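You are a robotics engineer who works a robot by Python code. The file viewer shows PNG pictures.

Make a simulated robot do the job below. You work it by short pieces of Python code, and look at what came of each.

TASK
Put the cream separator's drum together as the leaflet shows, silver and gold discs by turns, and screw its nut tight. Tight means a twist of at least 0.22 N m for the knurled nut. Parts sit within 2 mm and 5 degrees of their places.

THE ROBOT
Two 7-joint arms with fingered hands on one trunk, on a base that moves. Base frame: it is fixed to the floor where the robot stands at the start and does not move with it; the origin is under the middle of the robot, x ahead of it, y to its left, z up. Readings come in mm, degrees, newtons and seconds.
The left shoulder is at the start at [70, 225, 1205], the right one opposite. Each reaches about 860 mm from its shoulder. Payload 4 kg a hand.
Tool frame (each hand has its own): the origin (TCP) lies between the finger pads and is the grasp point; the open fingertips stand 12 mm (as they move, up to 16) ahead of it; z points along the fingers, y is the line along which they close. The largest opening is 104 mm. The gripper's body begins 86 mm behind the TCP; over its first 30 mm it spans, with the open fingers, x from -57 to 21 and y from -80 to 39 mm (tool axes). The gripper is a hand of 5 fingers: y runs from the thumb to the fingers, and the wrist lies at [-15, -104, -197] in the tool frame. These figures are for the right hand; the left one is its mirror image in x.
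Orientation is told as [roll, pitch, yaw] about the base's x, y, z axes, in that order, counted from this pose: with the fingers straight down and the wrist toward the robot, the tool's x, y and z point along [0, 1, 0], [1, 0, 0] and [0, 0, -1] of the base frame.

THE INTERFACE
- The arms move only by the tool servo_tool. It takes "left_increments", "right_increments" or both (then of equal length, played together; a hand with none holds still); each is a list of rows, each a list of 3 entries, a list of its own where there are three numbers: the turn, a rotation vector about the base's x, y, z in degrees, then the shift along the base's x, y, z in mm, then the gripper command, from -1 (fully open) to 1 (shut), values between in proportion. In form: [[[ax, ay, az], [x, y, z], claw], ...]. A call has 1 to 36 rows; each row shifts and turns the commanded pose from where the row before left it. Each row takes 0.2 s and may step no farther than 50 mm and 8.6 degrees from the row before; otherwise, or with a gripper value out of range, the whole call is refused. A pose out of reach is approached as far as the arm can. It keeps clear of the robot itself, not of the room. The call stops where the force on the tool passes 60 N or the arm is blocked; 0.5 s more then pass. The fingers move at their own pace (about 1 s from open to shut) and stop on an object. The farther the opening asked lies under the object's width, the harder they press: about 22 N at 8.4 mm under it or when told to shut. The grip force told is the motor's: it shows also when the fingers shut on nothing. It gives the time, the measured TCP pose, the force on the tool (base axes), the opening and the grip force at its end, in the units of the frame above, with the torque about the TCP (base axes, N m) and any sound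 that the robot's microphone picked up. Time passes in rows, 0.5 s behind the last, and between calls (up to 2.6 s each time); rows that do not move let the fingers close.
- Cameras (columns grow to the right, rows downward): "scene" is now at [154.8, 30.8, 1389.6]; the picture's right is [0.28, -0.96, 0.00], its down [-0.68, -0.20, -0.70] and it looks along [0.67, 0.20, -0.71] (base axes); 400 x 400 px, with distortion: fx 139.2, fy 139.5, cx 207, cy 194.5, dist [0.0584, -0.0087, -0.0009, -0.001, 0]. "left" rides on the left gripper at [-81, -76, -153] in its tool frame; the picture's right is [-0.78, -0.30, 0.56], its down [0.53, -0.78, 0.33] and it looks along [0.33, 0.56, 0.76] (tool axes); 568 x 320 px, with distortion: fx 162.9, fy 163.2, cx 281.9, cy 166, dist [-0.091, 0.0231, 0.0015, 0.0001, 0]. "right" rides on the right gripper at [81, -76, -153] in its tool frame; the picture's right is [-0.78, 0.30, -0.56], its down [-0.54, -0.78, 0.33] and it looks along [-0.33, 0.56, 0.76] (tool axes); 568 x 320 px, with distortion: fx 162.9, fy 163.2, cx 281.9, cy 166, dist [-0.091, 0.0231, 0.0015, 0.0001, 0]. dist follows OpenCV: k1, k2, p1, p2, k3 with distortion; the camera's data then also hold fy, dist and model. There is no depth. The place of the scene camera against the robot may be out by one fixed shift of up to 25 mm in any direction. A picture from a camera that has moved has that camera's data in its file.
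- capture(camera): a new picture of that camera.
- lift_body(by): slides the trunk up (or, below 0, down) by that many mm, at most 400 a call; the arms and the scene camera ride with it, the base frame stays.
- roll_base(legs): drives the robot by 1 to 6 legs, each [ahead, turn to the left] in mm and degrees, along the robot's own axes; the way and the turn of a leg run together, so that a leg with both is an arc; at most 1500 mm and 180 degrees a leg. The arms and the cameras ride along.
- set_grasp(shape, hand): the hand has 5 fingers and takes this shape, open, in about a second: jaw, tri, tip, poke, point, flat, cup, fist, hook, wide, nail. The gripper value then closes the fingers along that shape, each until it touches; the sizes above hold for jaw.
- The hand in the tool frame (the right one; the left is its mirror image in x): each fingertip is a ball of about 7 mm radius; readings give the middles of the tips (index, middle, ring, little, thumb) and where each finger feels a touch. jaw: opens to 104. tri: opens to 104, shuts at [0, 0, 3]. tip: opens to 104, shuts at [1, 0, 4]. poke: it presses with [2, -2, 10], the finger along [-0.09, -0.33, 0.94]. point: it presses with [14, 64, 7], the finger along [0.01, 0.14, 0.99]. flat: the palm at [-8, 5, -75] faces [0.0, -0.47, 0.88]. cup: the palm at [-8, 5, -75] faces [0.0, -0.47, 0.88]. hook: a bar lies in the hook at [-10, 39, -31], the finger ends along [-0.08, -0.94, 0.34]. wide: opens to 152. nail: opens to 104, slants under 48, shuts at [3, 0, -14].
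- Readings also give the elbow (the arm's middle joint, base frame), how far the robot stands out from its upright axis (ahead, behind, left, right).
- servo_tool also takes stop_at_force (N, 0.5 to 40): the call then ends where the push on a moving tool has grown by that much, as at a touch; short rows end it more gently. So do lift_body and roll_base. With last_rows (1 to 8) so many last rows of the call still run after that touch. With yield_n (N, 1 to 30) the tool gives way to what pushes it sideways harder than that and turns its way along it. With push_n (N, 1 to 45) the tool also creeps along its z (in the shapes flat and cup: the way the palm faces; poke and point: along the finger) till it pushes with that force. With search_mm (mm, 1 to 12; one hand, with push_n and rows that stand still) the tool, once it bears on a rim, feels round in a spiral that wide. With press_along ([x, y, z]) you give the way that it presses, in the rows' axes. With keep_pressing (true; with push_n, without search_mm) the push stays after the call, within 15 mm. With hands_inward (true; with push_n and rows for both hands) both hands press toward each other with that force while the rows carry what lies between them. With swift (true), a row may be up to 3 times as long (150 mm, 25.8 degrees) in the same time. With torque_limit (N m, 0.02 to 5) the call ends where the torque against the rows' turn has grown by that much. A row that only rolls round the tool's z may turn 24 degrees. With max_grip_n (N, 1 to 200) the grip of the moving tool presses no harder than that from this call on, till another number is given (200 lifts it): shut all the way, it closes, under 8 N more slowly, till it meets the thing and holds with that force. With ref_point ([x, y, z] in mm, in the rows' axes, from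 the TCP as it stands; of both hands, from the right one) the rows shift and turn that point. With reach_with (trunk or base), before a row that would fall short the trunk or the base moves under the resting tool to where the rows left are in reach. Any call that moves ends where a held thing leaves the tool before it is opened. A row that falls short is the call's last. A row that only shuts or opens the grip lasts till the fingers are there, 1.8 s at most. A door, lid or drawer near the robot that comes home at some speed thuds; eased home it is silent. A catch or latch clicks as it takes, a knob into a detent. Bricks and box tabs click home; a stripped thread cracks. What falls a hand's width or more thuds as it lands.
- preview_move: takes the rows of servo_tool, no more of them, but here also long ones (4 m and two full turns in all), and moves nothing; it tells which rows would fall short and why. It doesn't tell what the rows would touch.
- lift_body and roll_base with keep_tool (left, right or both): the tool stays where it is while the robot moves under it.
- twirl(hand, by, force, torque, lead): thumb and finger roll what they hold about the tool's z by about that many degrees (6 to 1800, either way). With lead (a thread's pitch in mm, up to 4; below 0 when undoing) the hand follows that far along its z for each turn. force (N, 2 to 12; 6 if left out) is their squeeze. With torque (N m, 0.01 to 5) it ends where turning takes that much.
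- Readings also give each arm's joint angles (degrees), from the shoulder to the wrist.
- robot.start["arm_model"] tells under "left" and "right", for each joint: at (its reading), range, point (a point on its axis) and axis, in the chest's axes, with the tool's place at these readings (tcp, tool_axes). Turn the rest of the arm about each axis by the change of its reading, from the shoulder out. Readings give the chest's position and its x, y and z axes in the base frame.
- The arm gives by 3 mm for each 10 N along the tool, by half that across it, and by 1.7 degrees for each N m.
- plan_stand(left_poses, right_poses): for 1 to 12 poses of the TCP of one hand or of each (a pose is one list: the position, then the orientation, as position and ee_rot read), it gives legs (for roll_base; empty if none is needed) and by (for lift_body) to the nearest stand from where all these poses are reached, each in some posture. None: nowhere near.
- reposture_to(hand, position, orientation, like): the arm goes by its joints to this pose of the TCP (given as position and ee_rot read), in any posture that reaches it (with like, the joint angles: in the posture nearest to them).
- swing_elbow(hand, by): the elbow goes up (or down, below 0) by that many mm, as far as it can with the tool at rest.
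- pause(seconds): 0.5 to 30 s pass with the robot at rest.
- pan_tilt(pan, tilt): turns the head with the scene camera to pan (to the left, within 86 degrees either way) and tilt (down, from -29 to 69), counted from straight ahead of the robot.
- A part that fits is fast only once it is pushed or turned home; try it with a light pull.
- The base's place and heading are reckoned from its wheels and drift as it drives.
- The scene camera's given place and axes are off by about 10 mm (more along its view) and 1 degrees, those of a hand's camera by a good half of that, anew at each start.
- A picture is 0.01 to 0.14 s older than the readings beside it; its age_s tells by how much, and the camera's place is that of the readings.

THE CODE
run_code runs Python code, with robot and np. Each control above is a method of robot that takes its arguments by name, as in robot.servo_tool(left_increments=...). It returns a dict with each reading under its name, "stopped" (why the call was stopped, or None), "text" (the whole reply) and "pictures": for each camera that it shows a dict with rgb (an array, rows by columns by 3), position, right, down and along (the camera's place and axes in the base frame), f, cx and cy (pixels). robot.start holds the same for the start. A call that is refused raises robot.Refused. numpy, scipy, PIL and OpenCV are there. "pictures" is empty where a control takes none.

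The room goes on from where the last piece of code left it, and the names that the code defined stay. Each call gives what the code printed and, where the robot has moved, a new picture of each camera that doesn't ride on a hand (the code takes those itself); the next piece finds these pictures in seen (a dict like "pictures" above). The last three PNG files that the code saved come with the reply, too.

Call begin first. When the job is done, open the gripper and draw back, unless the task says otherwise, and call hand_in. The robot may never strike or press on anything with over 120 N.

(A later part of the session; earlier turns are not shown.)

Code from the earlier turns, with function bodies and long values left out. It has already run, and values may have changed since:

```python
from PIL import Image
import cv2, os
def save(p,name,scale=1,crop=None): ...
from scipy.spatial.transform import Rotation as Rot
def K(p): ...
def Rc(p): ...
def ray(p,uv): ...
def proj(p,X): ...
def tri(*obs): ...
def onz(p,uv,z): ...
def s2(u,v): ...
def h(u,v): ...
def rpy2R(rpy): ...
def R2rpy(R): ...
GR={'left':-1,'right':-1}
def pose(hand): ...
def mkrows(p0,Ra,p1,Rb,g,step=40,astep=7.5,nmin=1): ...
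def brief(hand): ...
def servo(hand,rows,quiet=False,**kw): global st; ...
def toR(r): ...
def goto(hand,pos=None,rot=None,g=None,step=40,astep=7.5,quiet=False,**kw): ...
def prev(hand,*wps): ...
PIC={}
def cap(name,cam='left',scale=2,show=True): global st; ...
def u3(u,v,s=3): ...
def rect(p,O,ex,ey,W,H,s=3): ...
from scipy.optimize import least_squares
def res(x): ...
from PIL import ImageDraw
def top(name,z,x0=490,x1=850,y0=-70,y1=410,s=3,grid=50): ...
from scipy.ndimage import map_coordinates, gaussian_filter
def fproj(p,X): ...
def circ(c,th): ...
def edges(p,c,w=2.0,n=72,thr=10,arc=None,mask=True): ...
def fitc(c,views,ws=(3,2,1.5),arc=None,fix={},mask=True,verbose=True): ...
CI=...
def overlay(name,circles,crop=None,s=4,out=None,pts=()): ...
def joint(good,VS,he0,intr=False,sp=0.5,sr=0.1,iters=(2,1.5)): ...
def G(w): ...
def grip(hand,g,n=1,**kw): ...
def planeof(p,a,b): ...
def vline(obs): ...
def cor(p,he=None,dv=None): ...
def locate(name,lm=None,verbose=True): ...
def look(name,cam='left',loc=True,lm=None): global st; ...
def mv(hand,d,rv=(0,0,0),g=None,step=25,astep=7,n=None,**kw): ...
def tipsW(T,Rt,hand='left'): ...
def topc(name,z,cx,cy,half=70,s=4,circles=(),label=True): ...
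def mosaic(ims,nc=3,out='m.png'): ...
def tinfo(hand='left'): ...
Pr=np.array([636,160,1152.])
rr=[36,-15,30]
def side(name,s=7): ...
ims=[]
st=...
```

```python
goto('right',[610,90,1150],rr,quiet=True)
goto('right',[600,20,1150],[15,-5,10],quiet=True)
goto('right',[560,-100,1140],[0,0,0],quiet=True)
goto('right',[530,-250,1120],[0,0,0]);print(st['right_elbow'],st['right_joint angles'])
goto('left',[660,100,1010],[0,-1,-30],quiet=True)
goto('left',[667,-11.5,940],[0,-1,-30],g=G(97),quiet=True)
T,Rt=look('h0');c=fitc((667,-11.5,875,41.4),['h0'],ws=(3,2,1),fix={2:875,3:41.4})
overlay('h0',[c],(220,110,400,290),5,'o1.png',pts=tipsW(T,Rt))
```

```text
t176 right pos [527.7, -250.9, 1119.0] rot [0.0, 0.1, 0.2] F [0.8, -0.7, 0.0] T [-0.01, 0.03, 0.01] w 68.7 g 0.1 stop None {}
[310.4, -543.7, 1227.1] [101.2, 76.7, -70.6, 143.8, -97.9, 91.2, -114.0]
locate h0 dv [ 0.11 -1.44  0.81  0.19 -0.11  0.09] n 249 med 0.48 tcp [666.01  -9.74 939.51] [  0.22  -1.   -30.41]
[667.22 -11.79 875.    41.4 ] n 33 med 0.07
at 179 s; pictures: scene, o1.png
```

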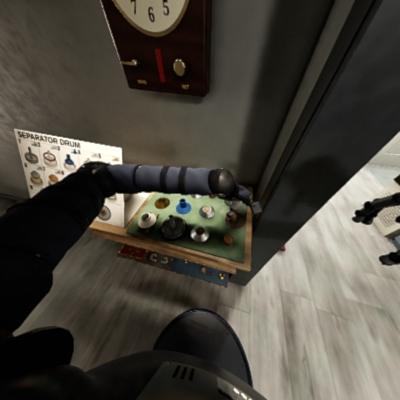

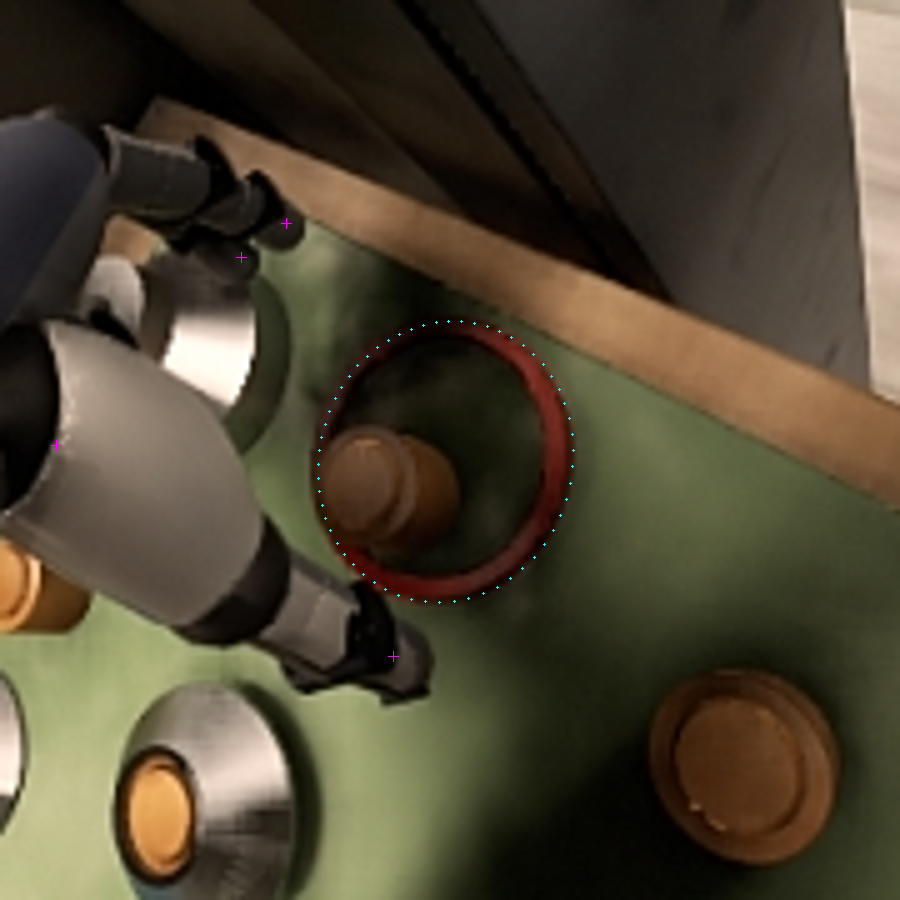

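```python
def moveT(target,T,rv=(0,0,0),**kw): return mv('left',np.array(target,float)-T,rv,**kw)
moveT([c[0],c[1],890],T,[0,0,-7],step=15)
mv('left',[0,0,-10],n=10,stop_at_force=1.5)
mv('left',[0,0,0.7],n=1,quiet=True)
grip('left',G(72),max_grip_n=2.5);st=robot.pause(seconds=.7);brief('left')
mv('left',[663.3-c[0],22.4-c[1],0],n=12)
grip('left',G(88));brief('left')
mv('left',[0,0,50],step=12,max_grip_n=200)
T,Rt=look('h1');c=fitc((663.3,22.4,875,41.4),['h1'],ws=(3,2,1),fix={2:875,3:41.4})
overlay('h1',[c],(220,110,400,290),5,'o1.png',pts=tipsW(T,Rt))
```

```text
t181 left pos [666.2, -8.9, 889.4] rot [0.0, -1.0, -37.2] F [-1.0, -0.2, -0.4] T [0.0, 0.0, -0.01] w 93.8 g 0.1 stop None {}
t183 left pos [667.9, -10.8, 882.5] rot [0.0, -1.1, -37.2] F [0.7, -0.9, 1.1] T [0.01, -0.05, 0.0] w 93.2 g 0.0 stop stopped in row 9 (left hand): the force on the tool changed by as much as was asked; the commanded pose now lies on the row's line, as far along as the tool got {'left_touch': [None, [12.9, 58.4, 11.1], None, None, [0.4, -56.4, 9.5]]}
t185 left pos [667.6, -11.1, 884.0] rot [0.0, -1.0, -37.1] F [-0.08, -0.02, 1.59] T [-0.01, 0.03, 0.0] w 79.5 g 2.1 stop None {'left_touch': [None, [7.3, 38.9, 8.3], None, None, [0.3, -43.3, 7.5]]}
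t188 left pos [664.0, 21.9, 884.2] rot [0.0, -1.2, -37.1] F [0.8, -1.7, 2.4] T [-0.1, -0.05, -0.05] w 76.5 g 1.9 stop None {'left_touch': [[-8.7, 40.0, 8.7], [7.2, 39.7, 9.2], None, None, [0.2, -39.7, 8.6]]}
t189 left pos [664.3, 22.9, 884.2] rot [0.0, -0.9, -37.1] F [0.13, -0.62, 1.93] T [0.03, 0.03, 0.0] w 85.9 g 0.0 stop None {'left_touch': [None, None, None, None, [0.1, -50.3, 11.1]]}
t190 left pos [664.5, 22.2, 934.7] rot [0.0, -1.1, -37.1] F [0.3, -0.4, 0.0] T [0.0, 0.01, 0.0] w 88.6 g 0.0 stop None {}
locate h1 dv [ 0.78 -0.66  1.34  0.02 -0.04  0.05] n 250 med 0.44 tcp [665.38  21.64 935.74] [  0.04  -1.12 -37.05]
[662.07  23.99 875.    41.4 ] n 39 med 0.34
at 191 s; pictures: scene, o1.png
```

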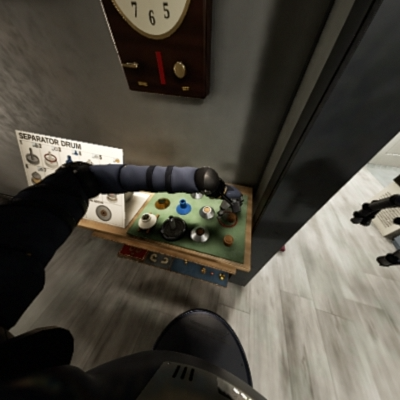

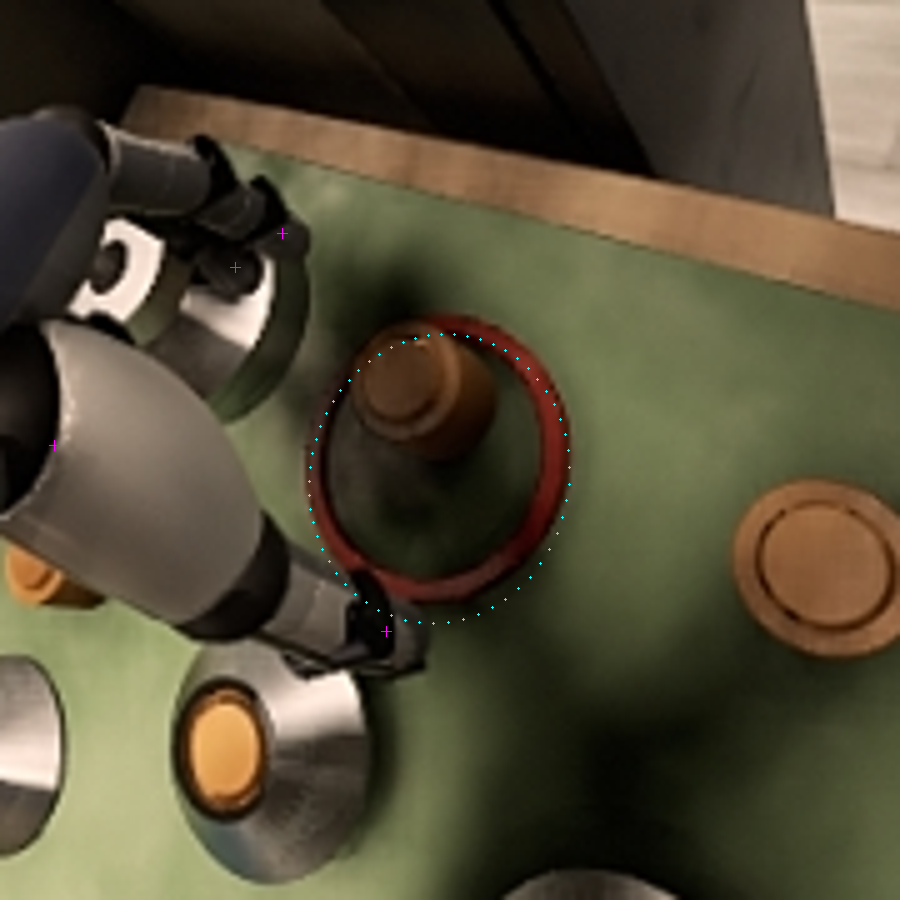

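```python
def redfit(name,c,z,free_z=False):
    p=cor(PIC[name]);c=np.array(c[:2],float)
    for it in range(4):
        th=np.linspace(0,2*np.pi,90,endpoint=False);rr_=np.arange(31,47,.25)
        X=np.stack([c[0]+rr_[None]*np.cos(th)[:,None],c[1]+rr_[None]*np.sin(th)[:,None],np.full((90,len(rr_)),z)],-1)
        U=fproj(p,X);im=p['rgb'].astype(float)
        pr=np.stack([map_coordinates(im[...,k],[U[...,1],U[...,0]],order=1) for k in range(3)],-1)
        red=(pr[...,0]-pr[...,1])/(pr[...,0]+pr[...,1]+10);m=(red>0.2)&((pr[...,1]-pr[...,2])<0.35*(pr[...,0]-pr[...,1]))
        wd=m.sum(1)*.25;ok=(wd>3)&(wd<9.5)&~m[:,0]&~m[:,-1]
        r=(m*rr_).sum(1)[ok]/m.sum(1)[ok];P=np.stack([c[0]+r*np.cos(th[ok]),c[1]+r*np.sin(th[ok])],1)
        s=least_squares(lambda x:np.r_[np.linalg.norm(P-x[:2],axis=1)-x[2],(x[2]-38.8)*2],[*c,38.8],loss='soft_l1',f_scale=.4);c=s.x[:2]
    print('ring',s.x,'n',ok.sum(),'rms',np.std(s.fun).round(2),'width',np.median(wd[ok]));return np.array([*c,z,s.x[2]])
c=redfit('h1',(665,18),874.7)
mv('left',[-10,5,20],quiet=True)
st=robot.set_grasp(shape='nail',hand='left');GR['left']=-1
grip('left',G(17));st=robot.pause(seconds=1);tinfo()
th=np.radians(165);PP=c[:2]+38.8*np.array([np.cos(th),np.sin(th)])
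goto('left',[PP[0],PP[1]+3,950],[0,-1,3],quiet=True)
goto('left',[PP[0],PP[1]+3,905],[0,-1,3],step=12)
T,Rt=look('h2');c=redfit('h2',c,874.7);tinfo()
overlay('h2',[c],(220,110,400,290),6,'o1.png',pts=tipsW(T,Rt))
```

```text
ring [665.05  19.68  38.22] n 73 rms 0.37 width 6.25
  tips [[-3.3, 14.6, -14.2], [9.4, -4.7, -46.4], [25.3, -6.7, -54.5], [36.2, -7.7, -61.4], [-2.0, -16.5, -15.2]] 
  touch None
t198 left pos [628.0, 35.0, 906.4] rot [0.5, -0.8, 3.0] F [-0.5, -0.1, -0.1] T [-0.01, -0.06, 0.0] w 17.1 g 0.0 stop None {}
locate h2 dv [ 0.92 -0.55  0.18  0.02 -0.2   0.06] n 222 med 0.49 tcp [629.12  34.75 906.28] [ 0.51 -1.    3.06]
ring [665.85  20.12  38.59] n 72 rms 0.57 width 7.0
  tips [[-2.9, 14.4, -12.7], [9.4, -4.7, -46.4], [25.3, -6.7, -54.5], [36.2, -7.7, -61.4], [-2.0, -16.5, -15.2]] 
  touch None
at 199 s; pictures: scene, o1.png
```

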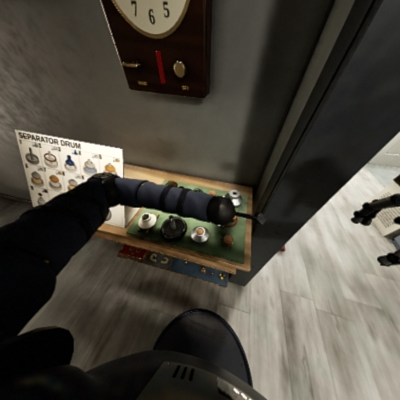

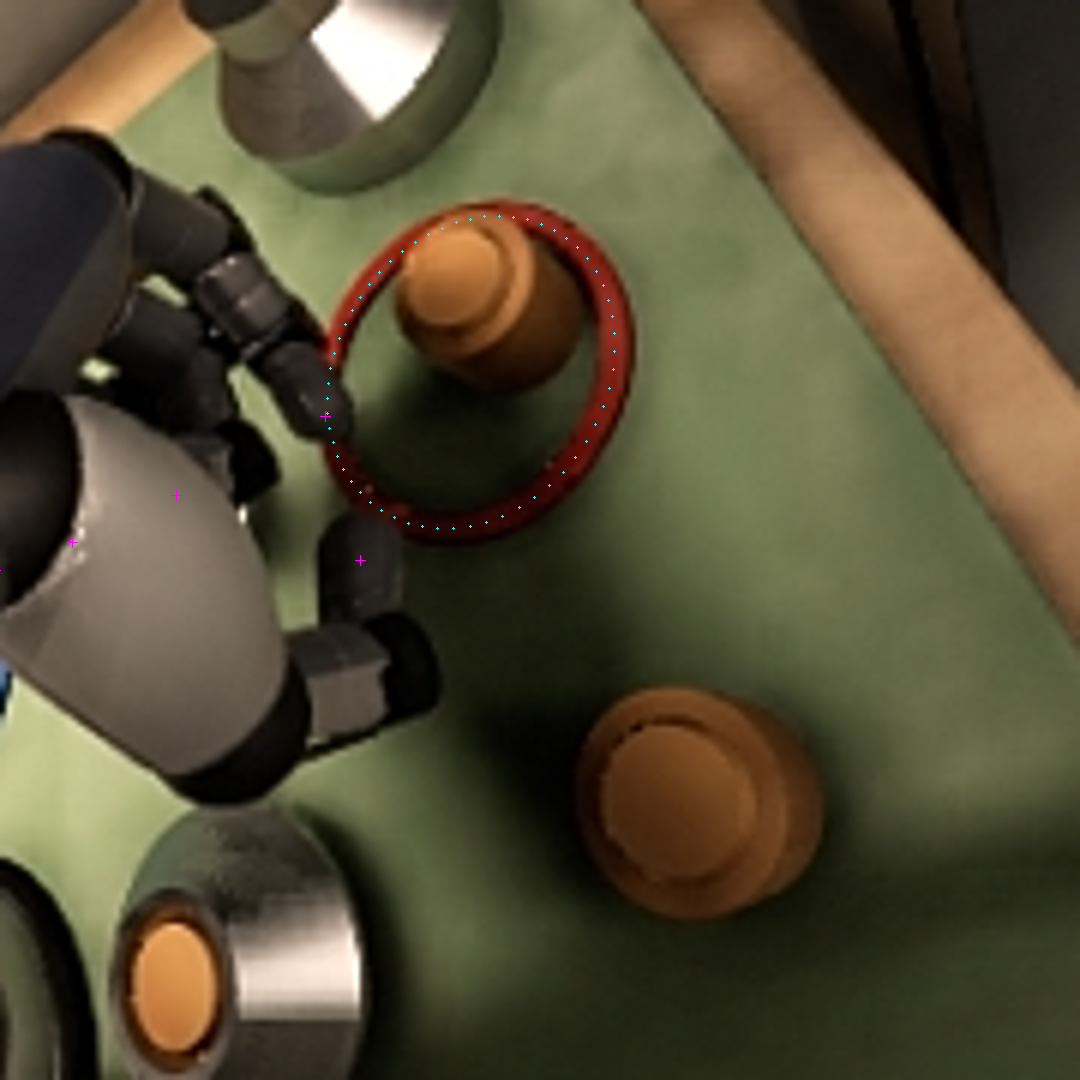

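```python
moveT([629,33.3,874],T,[-0.4,0.9,0],n=8,stop_at_force=2)
if not st['stopped']: mv('left',[0,0,-12],n=12,stop_at_force=2)
tinfo()
look('h3');overlay('h3',[c],(220,110,400,290),6,'o1.png')
```

```text
t201 left pos [629.0, 33.5, 873.7] rot [0.3, -0.4, 3.1] F [0.2, 0.4, 0.6] T [-0.02, 0.03, 0.0] w 17.1 g 0.0 stop None {}
t204 left pos [628.9, 34.1, 864.3] rot [0.4, -0.5, 3.1] F [0.1, 0.3, 0.2] T [0.0, 0.0, -0.04] w 17.4 g 0.1 stop stopped in row 12 (left hand): the force on the tool changed by as much as was asked; the commanded pose now lies on the row's line, as far along as the tool got {'left_touch': [[-6.5, 10.9, -7.0], None, None, None, None]}
  tips [[-2.8, 16.3, -13.8], [9.4, -4.7, -46.4], [25.3, -6.7, -54.5], [36.2, -7.7, -61.4], [-2.2, -15.4, -15.4]] 
  touch [[-6.5, 10.9, -7.0], None, None, None, None]
locate h3 dv [ 0.57 -0.09  0.69 -0.07 -0.2  -0.02] n 178 med 0.45 tcp [629.57  33.81 865.29] [ 0.32 -0.69  3.08]
at 204 s; pictures: scene, o1.png
```

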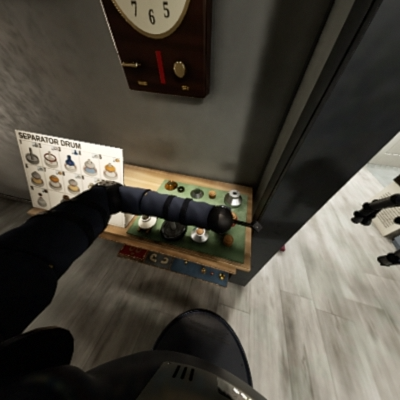

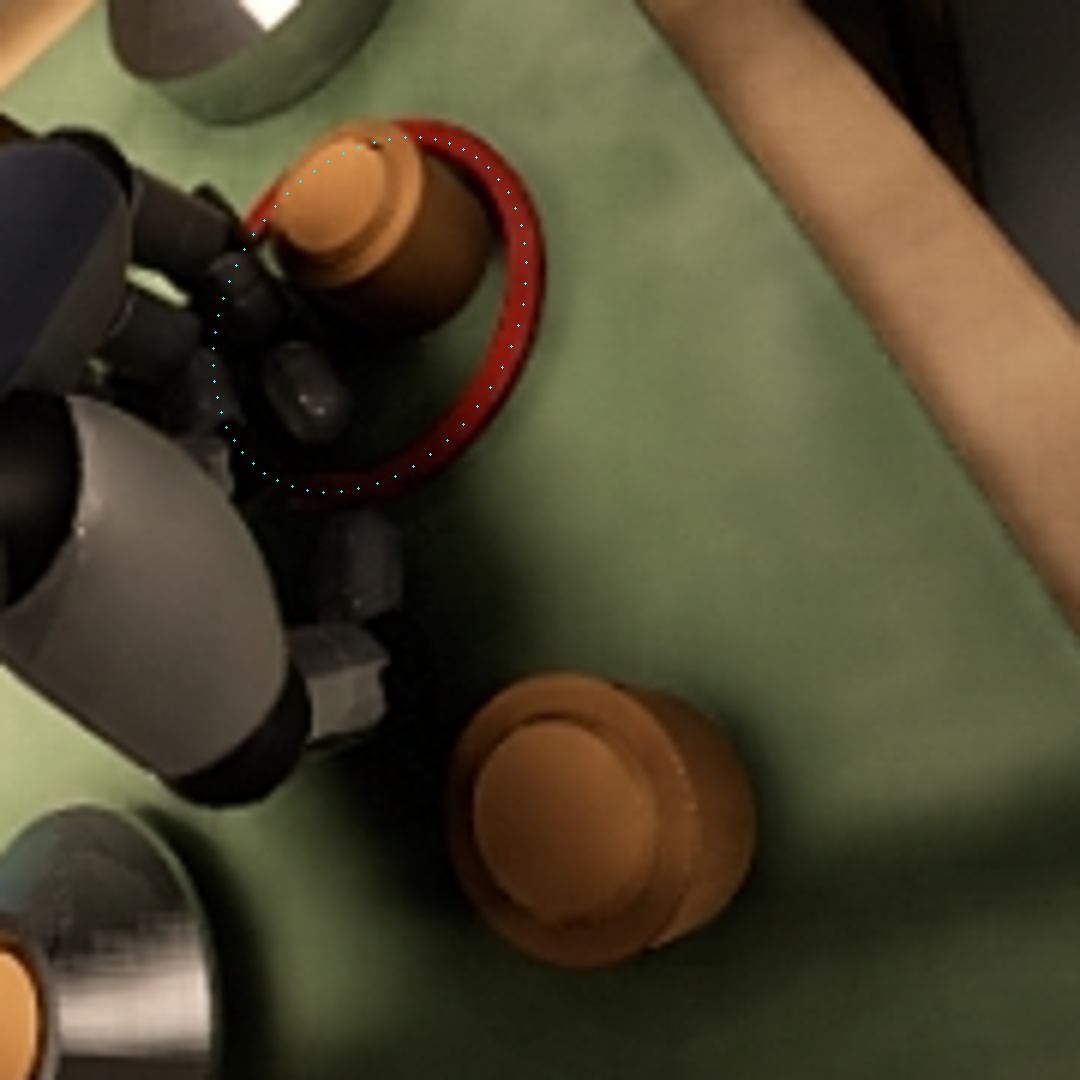

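```python
servo('left',[[[0,0,0],[0,0,0],G(17)]]*5,push_n=3);tinfo()
servo('left',[[[0,0,0],[0,0,0],1]]*8,push_n=3,max_grip_n=5);tinfo()
mv('left',[0,0,10],n=3);tinfo()
T,Rt=look('h4');brief('left');overlay('h4',[c],(220,110,400,290),6,'o1.png')
```

```text
t205 left pos [629.1, 33.9, 864.3] rot [0.2, -0.1, 3.0] F [-0.37, 0.31, 2.61] T [0.01, -0.01, 0.03] w 17.6 g 0.0 stop None {'left_touch': [[-6.1, 14.0, -6.4], None, None, None, None]}
  tips [[-2.8, 16.3, -13.8], [9.4, -4.7, -46.4], [25.3, -6.7, -54.5], [36.2, -7.7, -61.4], [-2.2, -15.4, -15.4]] 
  touch [[-6.1, 14.0, -6.4], None, None, None, None]
t208 left pos [629.1, 32.5, 865.6] rot [0.2, 0.0, 3.0] F [0.66, -0.46, 2.93] T [-0.01, -0.02, 0.0] w 2.8 g 5.1 stop None {'left_touch': [[0.1, 0.8, -7.4], None, None, None, [-6.0, -7.4, -9.1]]}
  tips [[-4.7, 6.1, -13.7], [8.5, -3.1, -57.2], [25.3, -5.3, -63.1], [37.3, -6.3, -70.3], [-3.0, -12.2, -15.1]] 
  touch [[0.1, 0.8, -7.4], None, None, None, [-6.0, -7.4, -9.1]]
t209 left pos [628.9, 32.2, 872.9] rot [0.3, -0.1, 3.0] F [1.0, -0.8, -0.6] T [0.02, 0.02, -0.01] w 1.6 g 4.8 stop None {'left_touch': [[-0.1, 0.6, -7.3], None, None, None, [-7.4, -7.0, -7.8]]}
  tips [[-4.0, 6.1, -12.3], [8.5, -3.1, -57.2], [25.3, -5.3, -63.1], [37.3, -6.3, -70.3], [-3.0, -12.2, -15.1]] 
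  touch [[-0.1, 0.6, -7.3], None, None, None, [-7.4, -7.0, -7.8]]
locate h4 dv [-0.81  0.66  0.52 -0.1  -0.16  0.05] n 181 med 0.44 tcp [627.99  32.86 873.32] [ 0.19 -0.05  2.95]
t210 left pos [628.8, 32.2, 872.8] rot [0.3, 0.1, 2.9] F [1.27, -2.16, -0.58] T [-0.01, 0.01, -0.05] w 1.6 g 5.1 stop None {'left_touch': [[0.2, 0.9, -7.7], None, None, None, [-7.2, -7.2, -7.9]]}
at 210 s; pictures: scene, o1.png
```

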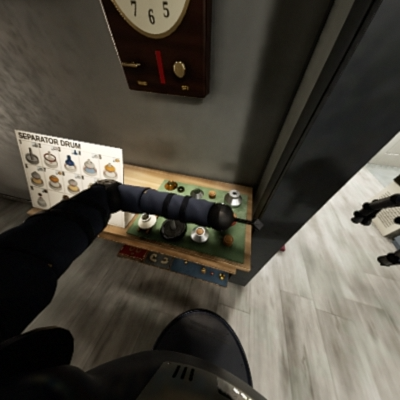

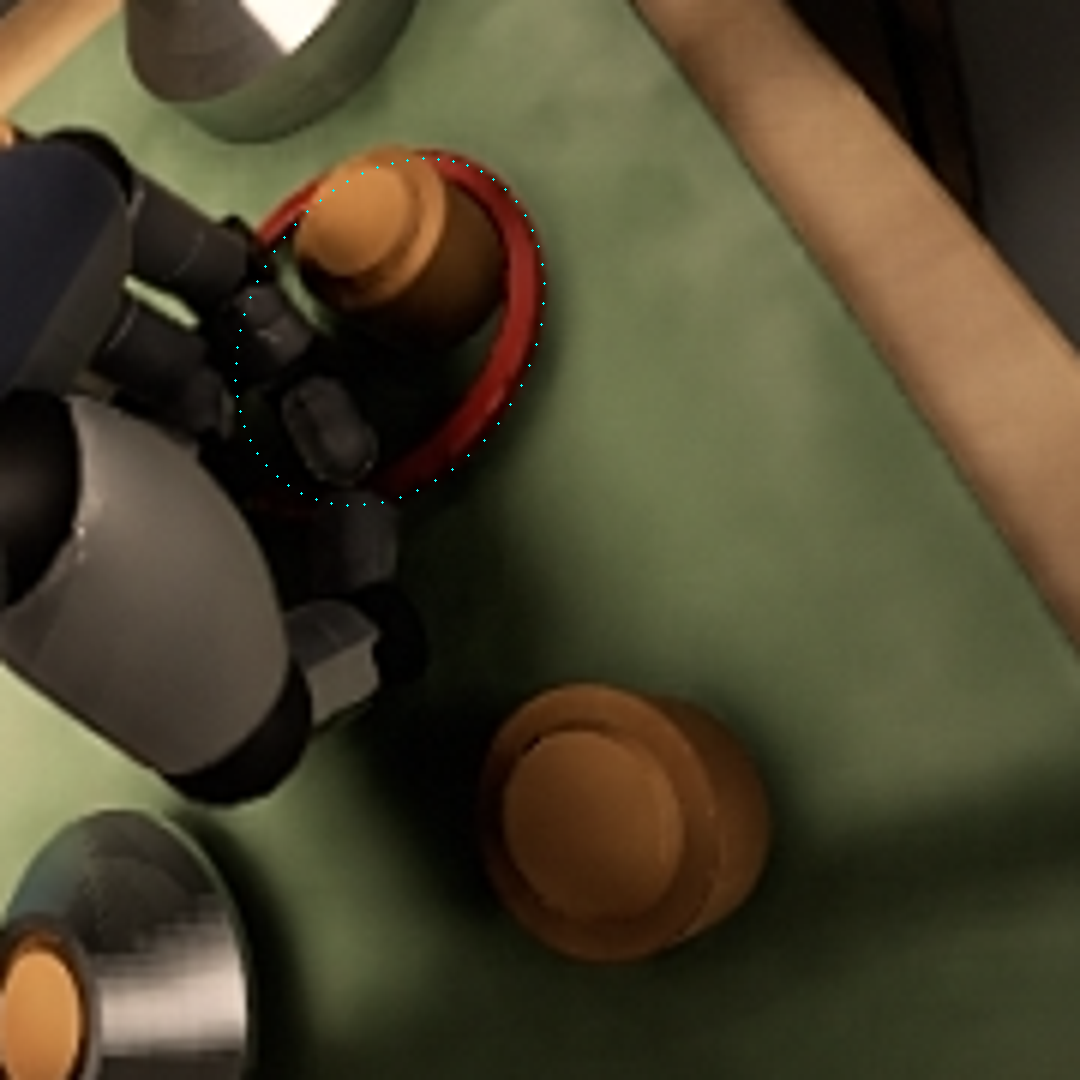

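```python
mv('left',[4,-2.5,0],n=2);st=robot.pause(seconds=.5);brief('left')
for i in range(3):
    mv('left',[1.5,-1,6],n=2,quiet=True);st=robot.pause(seconds=.5);brief('left')
    if st['stopped']: break
T,Rt=look('h5');overlay('h5',[c],(220,110,400,290),6,'o1.png')
```

```text
t211 left pos [632.6, 31.4, 871.8] rot [0.3, 0.1, 3.0] F [-0.6, 0.1, 0.3] T [0.01, 0.0, 0.01] w 1.7 g 5.3 stop None {'left_touch': [[-0.1, -0.3, -8.1], None, None, None, [-5.2, -6.5, -8.8]]}
t211 left pos [632.5, 31.5, 872.0] rot [0.3, 0.1, 3.0] F [-0.5, 0.04, -0.52] T [-0.01, 0.01, 0.02] w 1.6 g 4.5 stop None {'left_touch': [[-1.2, 0.4, -7.8], None, None, None, [-5.3, -6.6, -8.9]]}
t212 left pos [634.8, 30.7, 879.6] rot [0.3, 0.1, 3.0] F [-0.69, 0.46, -0.3] T [-0.01, -0.04, -0.01] w 0.8 g 5.0 stop None {'left_touch': [[-0.5, -0.4, -8.1], None, None, None, [-7.0, -7.5, -7.6]]}
t214 left pos [635.2, 29.1, 885.2] rot [0.2, 0.0, 3.0] F [-0.7, 0.74, -0.41] T [-0.03, -0.02, 0.01] w 1.0 g 5.3 stop None {'left_touch': [[-1.7, -0.1, -8.7], None, None, None, [-5.7, -6.9, -8.5]]}
t215 left pos [638.5, 28.4, 891.8] rot [0.4, 0.1, 3.0] F [0.82, -1.11, -0.56] T [0.0, 0.01, -0.03] w 0.9 g 5.2 stop None {'left_touch': [[-0.9, -0.2, -7.6], None, None, None, [-5.2, -6.9, -8.9]]}
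locate h5 dv [-0.77 -0.98  0.02 -0.1  -0.24  0.01] n 167 med 0.43 tcp [637.63  27.42 891.72] [ 0.29 -0.13  3.01]
at 215 s; pictures: scene, o1.png
```

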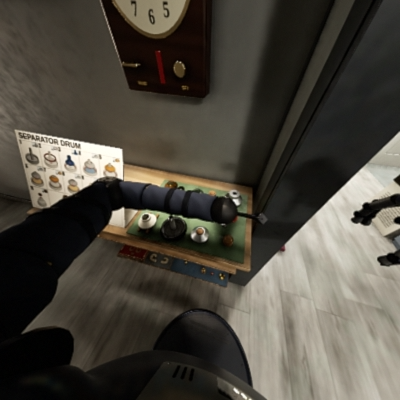

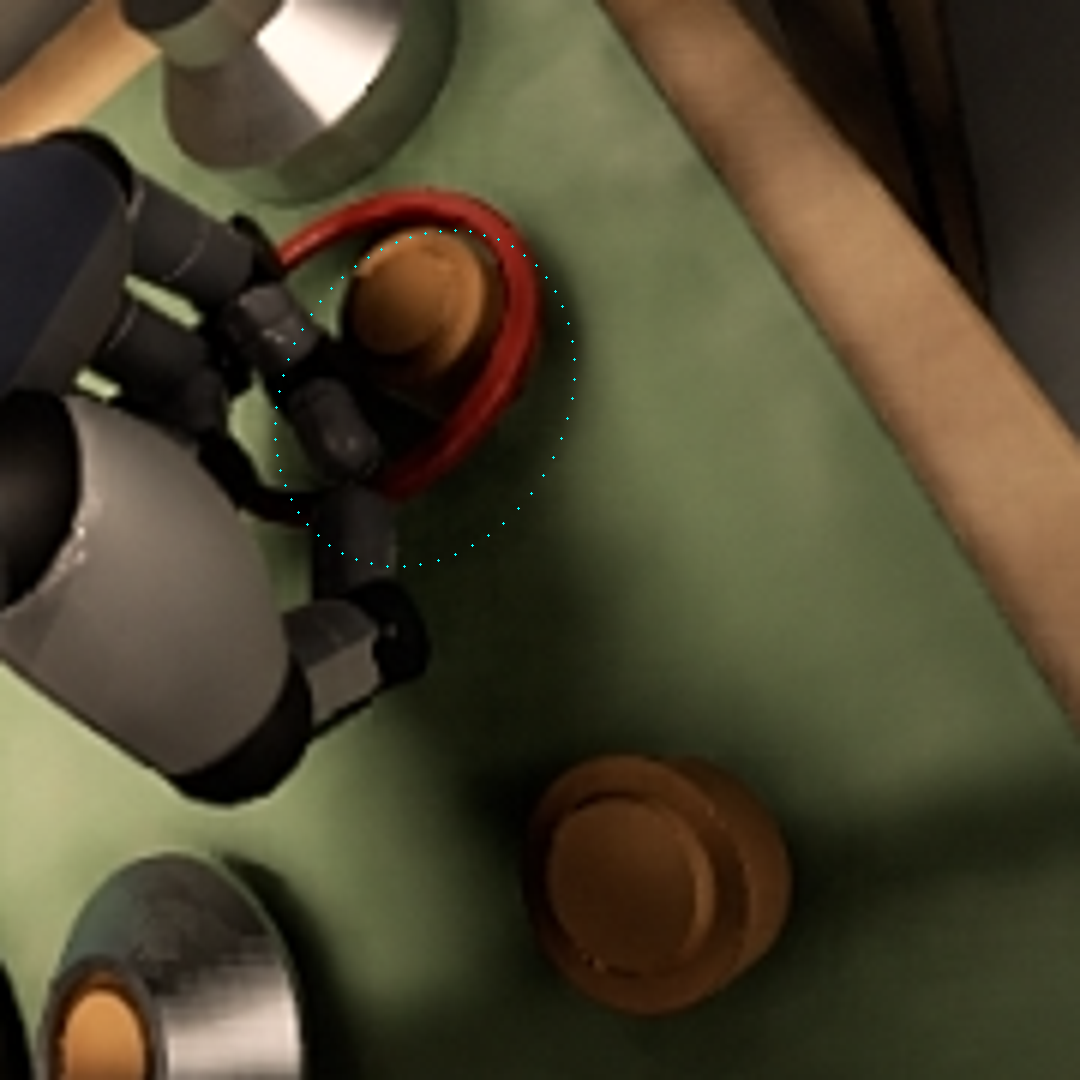

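```python
for i in range(3):
    mv('left',[0.5,-4,7],n=3,quiet=True);st=robot.pause(seconds=.5);brief('left')
    if st['stopped']: break
mv('left',[0,0,30],n=6)
T,Rt=look('h6');overlay('h6',[],(220,110,400,290),6,'o1.png')
```

```text
t217 left pos [638.1, 24.2, 897.8] rot [0.4, 0.1, 3.0] F [0.36, -0.09, 0.06] T [-0.03, 0.01, 0.01] w 0.8 g 5.1 stop None {'left_touch': [[-1.0, 0.6, -8.6], None, None, None, [-2.0, -6.7, -9.3]]}
t218 left pos [639.2, 20.4, 905.9] rot [0.4, 0.1, 3.0] F [0.44, 0.1, 0.08] T [-0.01, 0.0, 0.01] w 0.8 g 5.0 stop None {'left_touch': [[-1.7, -1.5, -8.4], None, None, None, [-1.6, -6.8, -8.6]]}
t220 left pos [640.0, 15.7, 913.5] rot [0.4, 0.1, 3.0] F [-0.08, -0.06, -0.16] T [-0.01, -0.01, 0.02] w 0.8 g 5.5 stop None {'left_touch': [[-0.1, -1.3, -8.7], None, None, None, [-1.8, -5.7, -9.7]]}
t221 left pos [639.7, 15.1, 942.4] rot [0.4, 0.1, 3.0] F [1.1, 0.1, -0.1] T [-0.01, 0.0, 0.01] w 0.8 g 5.0 stop None {'left_touch': [[-1.6, -0.7, -8.6], None, None, None, [-1.4, -6.6, -8.8]]}
locate h6 dv [-0.01 -0.29  0.82  0.06 -0.11 -0.1 ] n 237 med 0.47 tcp [639.89  15.01 943.22] [ 0.46 -0.01  2.91]
at 222 s; pictures: scene, o1.png
```

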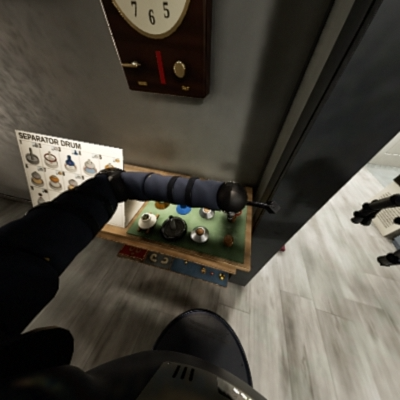

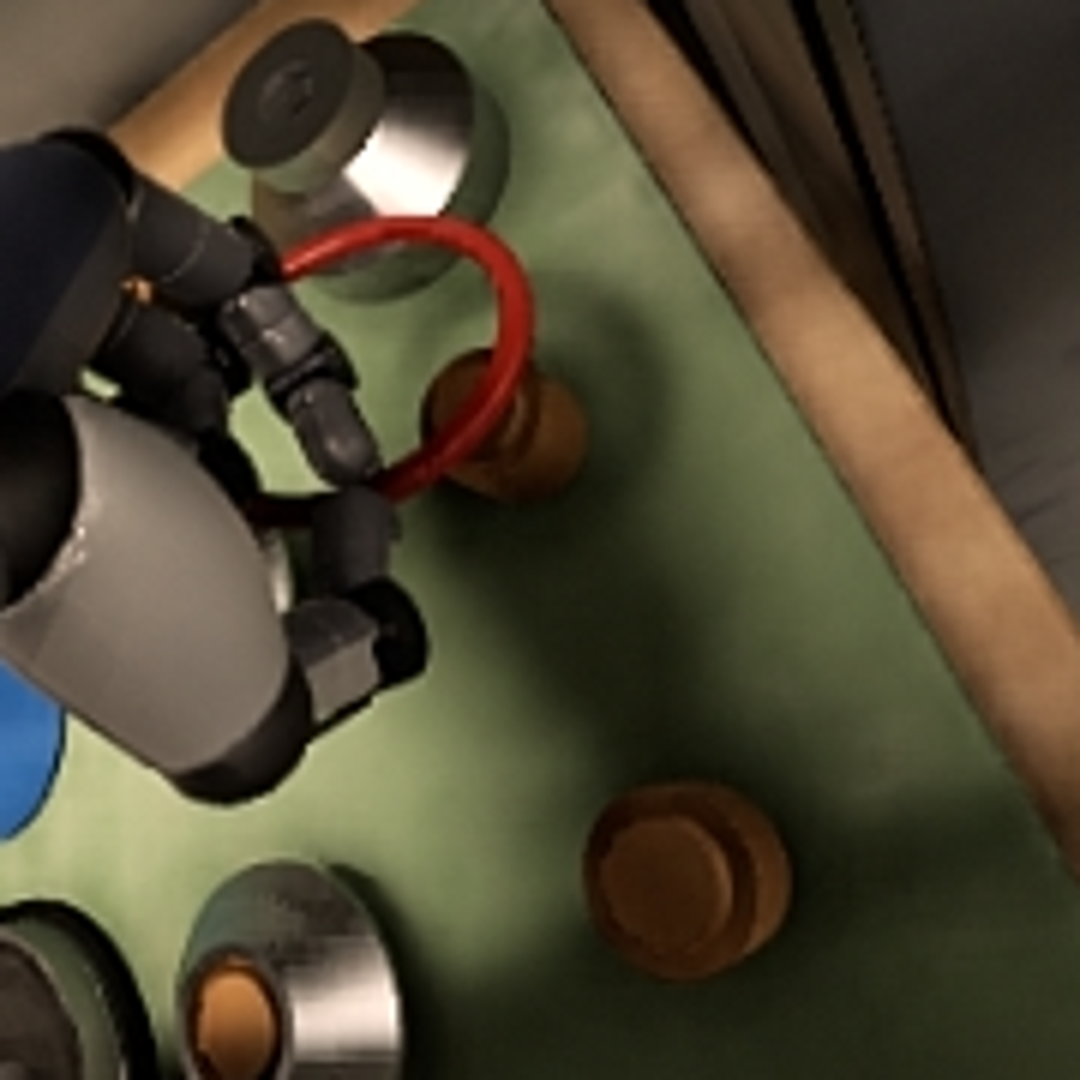

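```python
def frame_n(n):
    n=np.array(n,float);n/=np.linalg.norm(n);a=np.cross([0,1,0],n);a/=np.linalg.norm(a);return a,np.cross(n,a),n
def circ3(c,n,r,th):
    a,b,n=frame_n(n);return np.array(c)+r*(np.cos(th)[:,None]*a+np.sin(th)[:,None]*b)
def rays(p,UV):
    nn=cv2.undistortPointsIter(np.array(UV,float)[:,None],K(p),np.array(p['dist']),None,None,(3,100,1e-9))[:,0]
    d=np.c_[nn,np.ones(len(nn))]@Rc(p).T;return d/np.linalg.norm(d,axis=1)[:,None]
def redmask(p,thr=.25):
    im=p['rgb'].astype(float);return ((im[...,0]-im[...,1])/(im[...,0]+im[...,1]+10)>thr)&((im[...,1]-im[...,2])<0.25*(im[...,0]-im[...,1]))
def ring3(names,c0,n0=(0,0,1),through=None,R=38.6,maxd=25):
    D=[]
    for nm in names:
        p=cor(PIC[nm]);v,u=np.nonzero(redmask(p));D.append((p['position'],rays(p,np.c_[u,v])))
    th=np.linspace(0,2*np.pi,360,endpoint=False)
    def dist(x,o,d):
        X=circ3(x[:3],[x[3],x[4],1],R,th)-o;q=(X*X).sum(1)[None]-(d@X.T)**2;return np.sqrt(np.maximum(q.min(1),0)+.3)
    x=np.r_[c0,n0[0]/n0[2],n0[1]/n0[2]]
    for md in (maxd,5):
        D2=[(o,d[dist(x,o,d)<md]) for o,d in D]
        def rs(x):
            r=[dist(x,o,d) for o,d in D2]
            if through is not None: r.append([10*np.linalg.norm(circ3(x[:3],[x[3],x[4],1],R,th)-through,axis=1).min()])
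            return np.concatenate(r)
        s=least_squares(rs,x,x_scale=[1,1,1,.03,.03],diff_step=None);x=s.x
    n=np.array([x[3],x[4],1]);n/=np.linalg.norm(n);print('ring3',x[:3],'n',n,'tilt',np.degrees(np.arccos(n[2])).round(1),'npx',len(s.fun),'rms',np.sqrt(np.mean(s.fun**2)).round(2));return x[:3],n
def overlay3(name,circles,crop=(220,110,400,290),s=6,out='o1.png',pts=(),gamma=1):
    p=cor(PIC[name]);im=Image.fromarray(p['rgb']).crop(crop);im=im.resize((im.width*s,im.height*s),Image.BICUBIC)
    if gamma!=1: im=im.point(lambda v:int(255*(v/255)**gamma))
    d=ImageDraw.Draw(im)
    for c,n,r in circles:
        for u,v in (fproj(p,circ3(c,n,r,np.linspace(0,2*np.pi,60)))-crop[:2]+.5)*s: d.ellipse([u-1,v-1,u+1,v+1],fill='cyan')
    for X in pts:
        u,v=(fproj(p,np.array(X,float))-crop[:2]+.5)*s;d.line([u-5,v,u+5,v],fill='magenta');d.line([u,v-5,u,v+5],fill='magenta')
    if out: im.save(out)
    return im
rc,rn=ring3(['h6'],T+Rt@[-3,35,-5],(0.1,0,1),through=T+Rt@[-3,-3.5,-10])
print('tool',Rt.T@(rc-T),Rt.T@rn)
overlay3('h6',[(rc,rn,38.6)],gamma=.7)
```

```text
ring3 [673.29  12.4  942.55] n [ 0.27 -0.23  0.93] tilt 20.9 npx 499 rms 2.04
tool [-4.31 33.22  0.65] [-0.24  0.26 -0.94]
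at 222 s; pictures: o1.png
```

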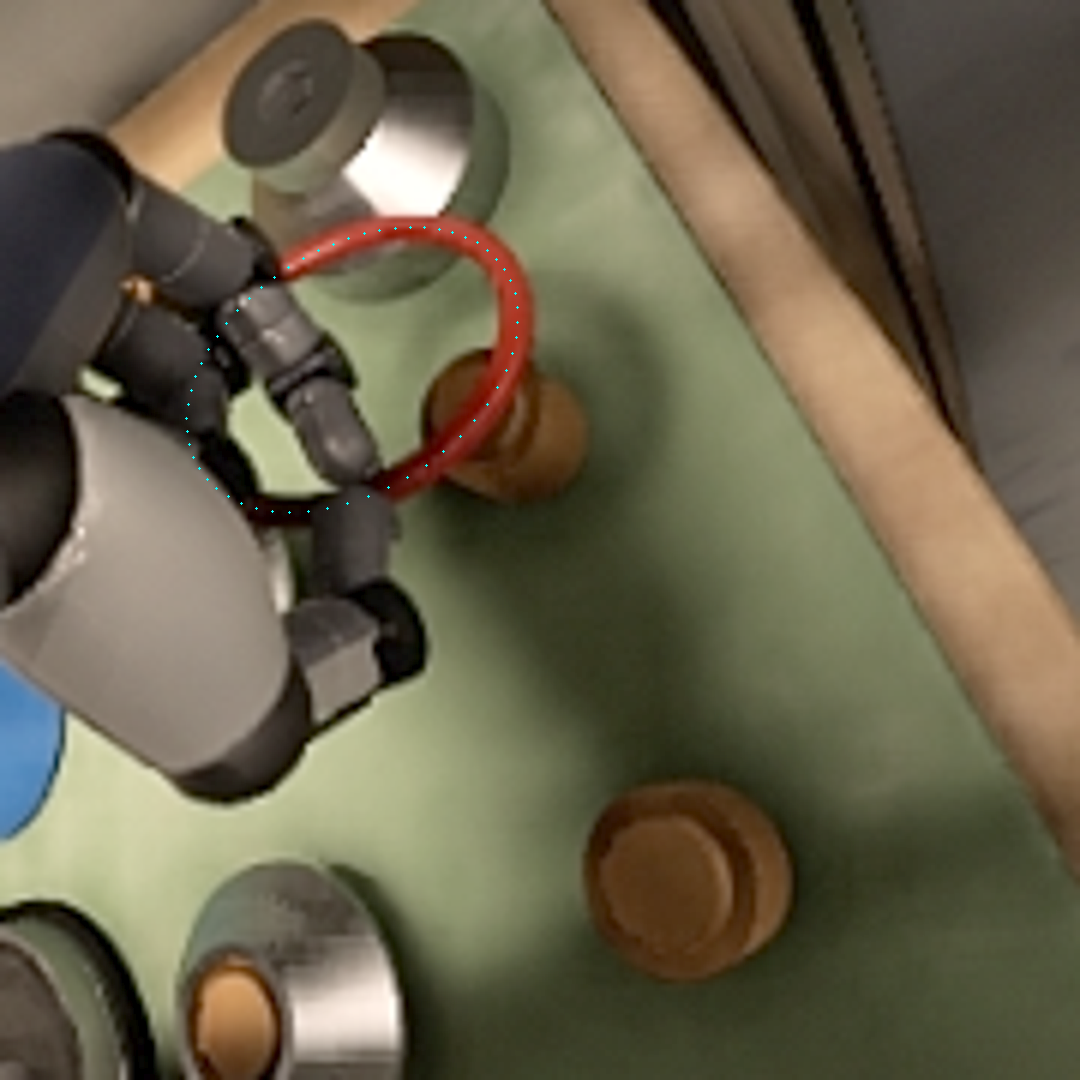

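```python
def align(a,b=(0,0,1)):
    a=np.array(a,float)/np.linalg.norm(a);b=np.array(b,float);v=np.cross(a,b);s_=np.linalg.norm(v)
    return np.eye(3) if s_<1e-9 else Rot.from_rotvec(v/s_*np.arctan2(s_,a@b)).as_matrix()
def Rz(d): return Rot.from_euler('z',d,degrees=True).as_matrix()
ct,nt=Rt.T@(rc-T),Rt.T@rn
Rtar=Rz(-33)@align(rn)@Rt;print(R2rpy(Rtar))
Ttar=np.array([767.8,14.1,960])-Rtar@ct;print(Ttar,'cam',Ttar+Rtar@[-81,-76,-153],'wrist',Ttar+Rtar@[15,-104,-197])
prev('left',([660,50,970],Rtar),(Ttar,Rtar),(Ttar-[0,0,30],Rtar))
```

```text
[-14.32 -14.96 -28.14]
[741.64  33.01 951.  ] cam [ 619.42   52.3  1093.95] wrist [ 640.28  158.98 1104.97]
every row is in reach
left fingertips at the last pose, as now bent (base frame): [[742.0, 32.0, 937.0], [737.0, 62.0, 972.0], [743.0, 79.0, 974.0], [748.0, 91.0, 976.0], [728.0, 42.0, 933.0]]
at 222 s; pictures: scene
```

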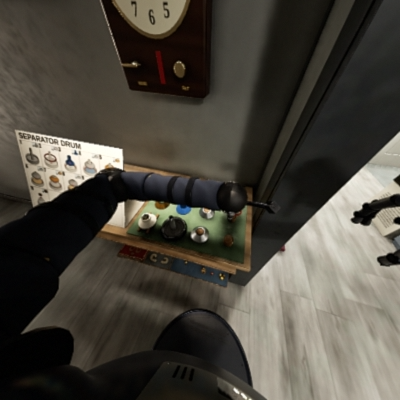

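```python
goto('left',[660,50,970],Rtar,step=12,astep=4,quiet=True)
goto('left',Ttar,Rtar,step=12)
T,Rt=look('h7');rc,rn=ring3(['h7'],T+Rt@ct,Rt@nt,through=T+Rt@[-3,-3.5,-10],maxd=8)
print(st['left_elbow'])
overlay3('h7',[(rc,rn,38.6),(CI['hoodtop'][:3],(0,0,1),23.6)],gamma=.7)
```

```text
t226 left pos [741.3, 33.7, 949.9] rot [-14.7, -15.0, -27.9] F [0.8, -0.7, 0.0] T [0.0, -0.03, 0.02] w 0.8 g 5.1 stop None {'left_touch': [[-0.7, -0.8, -8.7], None, None, None, [-2.8, -5.8, -8.4]]}
locate h7 dv [-0.4   0.38  0.48  0.03  0.02  0.07] n 256 med 0.45 tcp [741.3   34.28 950.38] [-14.68 -14.97 -27.84]
ring3 [767.49  14.07 960.12] n [0.03 0.05 1.  ] tilt 3.2 npx 638 rms 2.49
[473.3, 422.8, 1117.8]
at 227 s; pictures: scene, o1.png
```

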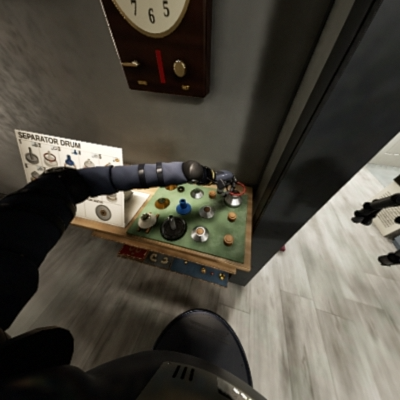

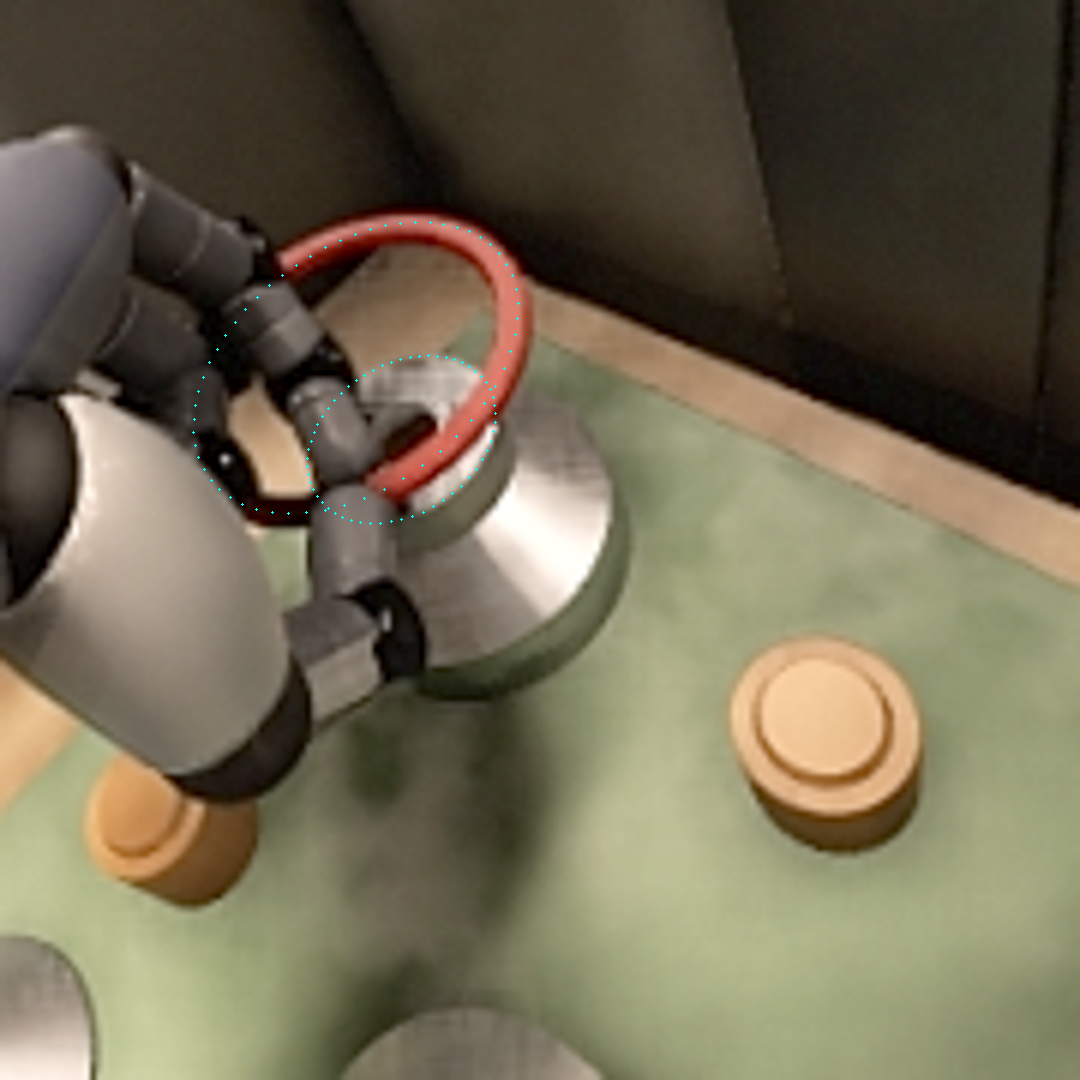

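```python
mv('left',[0,0,-24],n=6,stop_at_force=1.5)
mv('left',[0,0,-9],n=9,stop_at_force=1.0)
if st['stopped']: mv('left',[0,0,1.5],n=1)
grip('left',G(16));st=robot.pause(seconds=1);brief('left')
look('h8');overlay3('h8',[],gamma=.7)
```

```text
t228 left pos [741.1, 33.1, 927.8] rot [-14.8, -15.0, -27.9] F [0.2, 0.5, -0.8] T [-0.02, 0.01, -0.01] w 0.8 g 4.7 stop None {'left_touch': [[-0.8, -0.9, -8.6], None, None, None, [-2.0, -5.7, -8.9]]}
t230 left pos [740.4, 32.7, 917.7] rot [-14.7, -15.0, -27.9] F [0.9, -0.2, 0.4] T [0.0, 0.03, -0.04] w 0.8 g 5.0 stop None {'left_touch': [[-1.1, -0.8, -8.6], None, None, None, [-2.3, -6.1, -9.0]]}
t232 left pos [740.8, 32.7, 918.1] rot [-14.7, -15.1, -27.9] F [0.4, 0.0, 2.29] T [-0.03, -0.02, 0.03] w 15.3 g 0.0 stop None {'left_touch': [[1.6, 13.8, -7.5], None, None, None, None]}
locate h8 dv [-0.17 -0.67  0.2   0.06  0.03  0.13] n 220 med 0.47 tcp [740.63  32.03 918.2 ] [-14.66 -15.05 -27.78]
at 233 s; pictures: scene, o1.png
```

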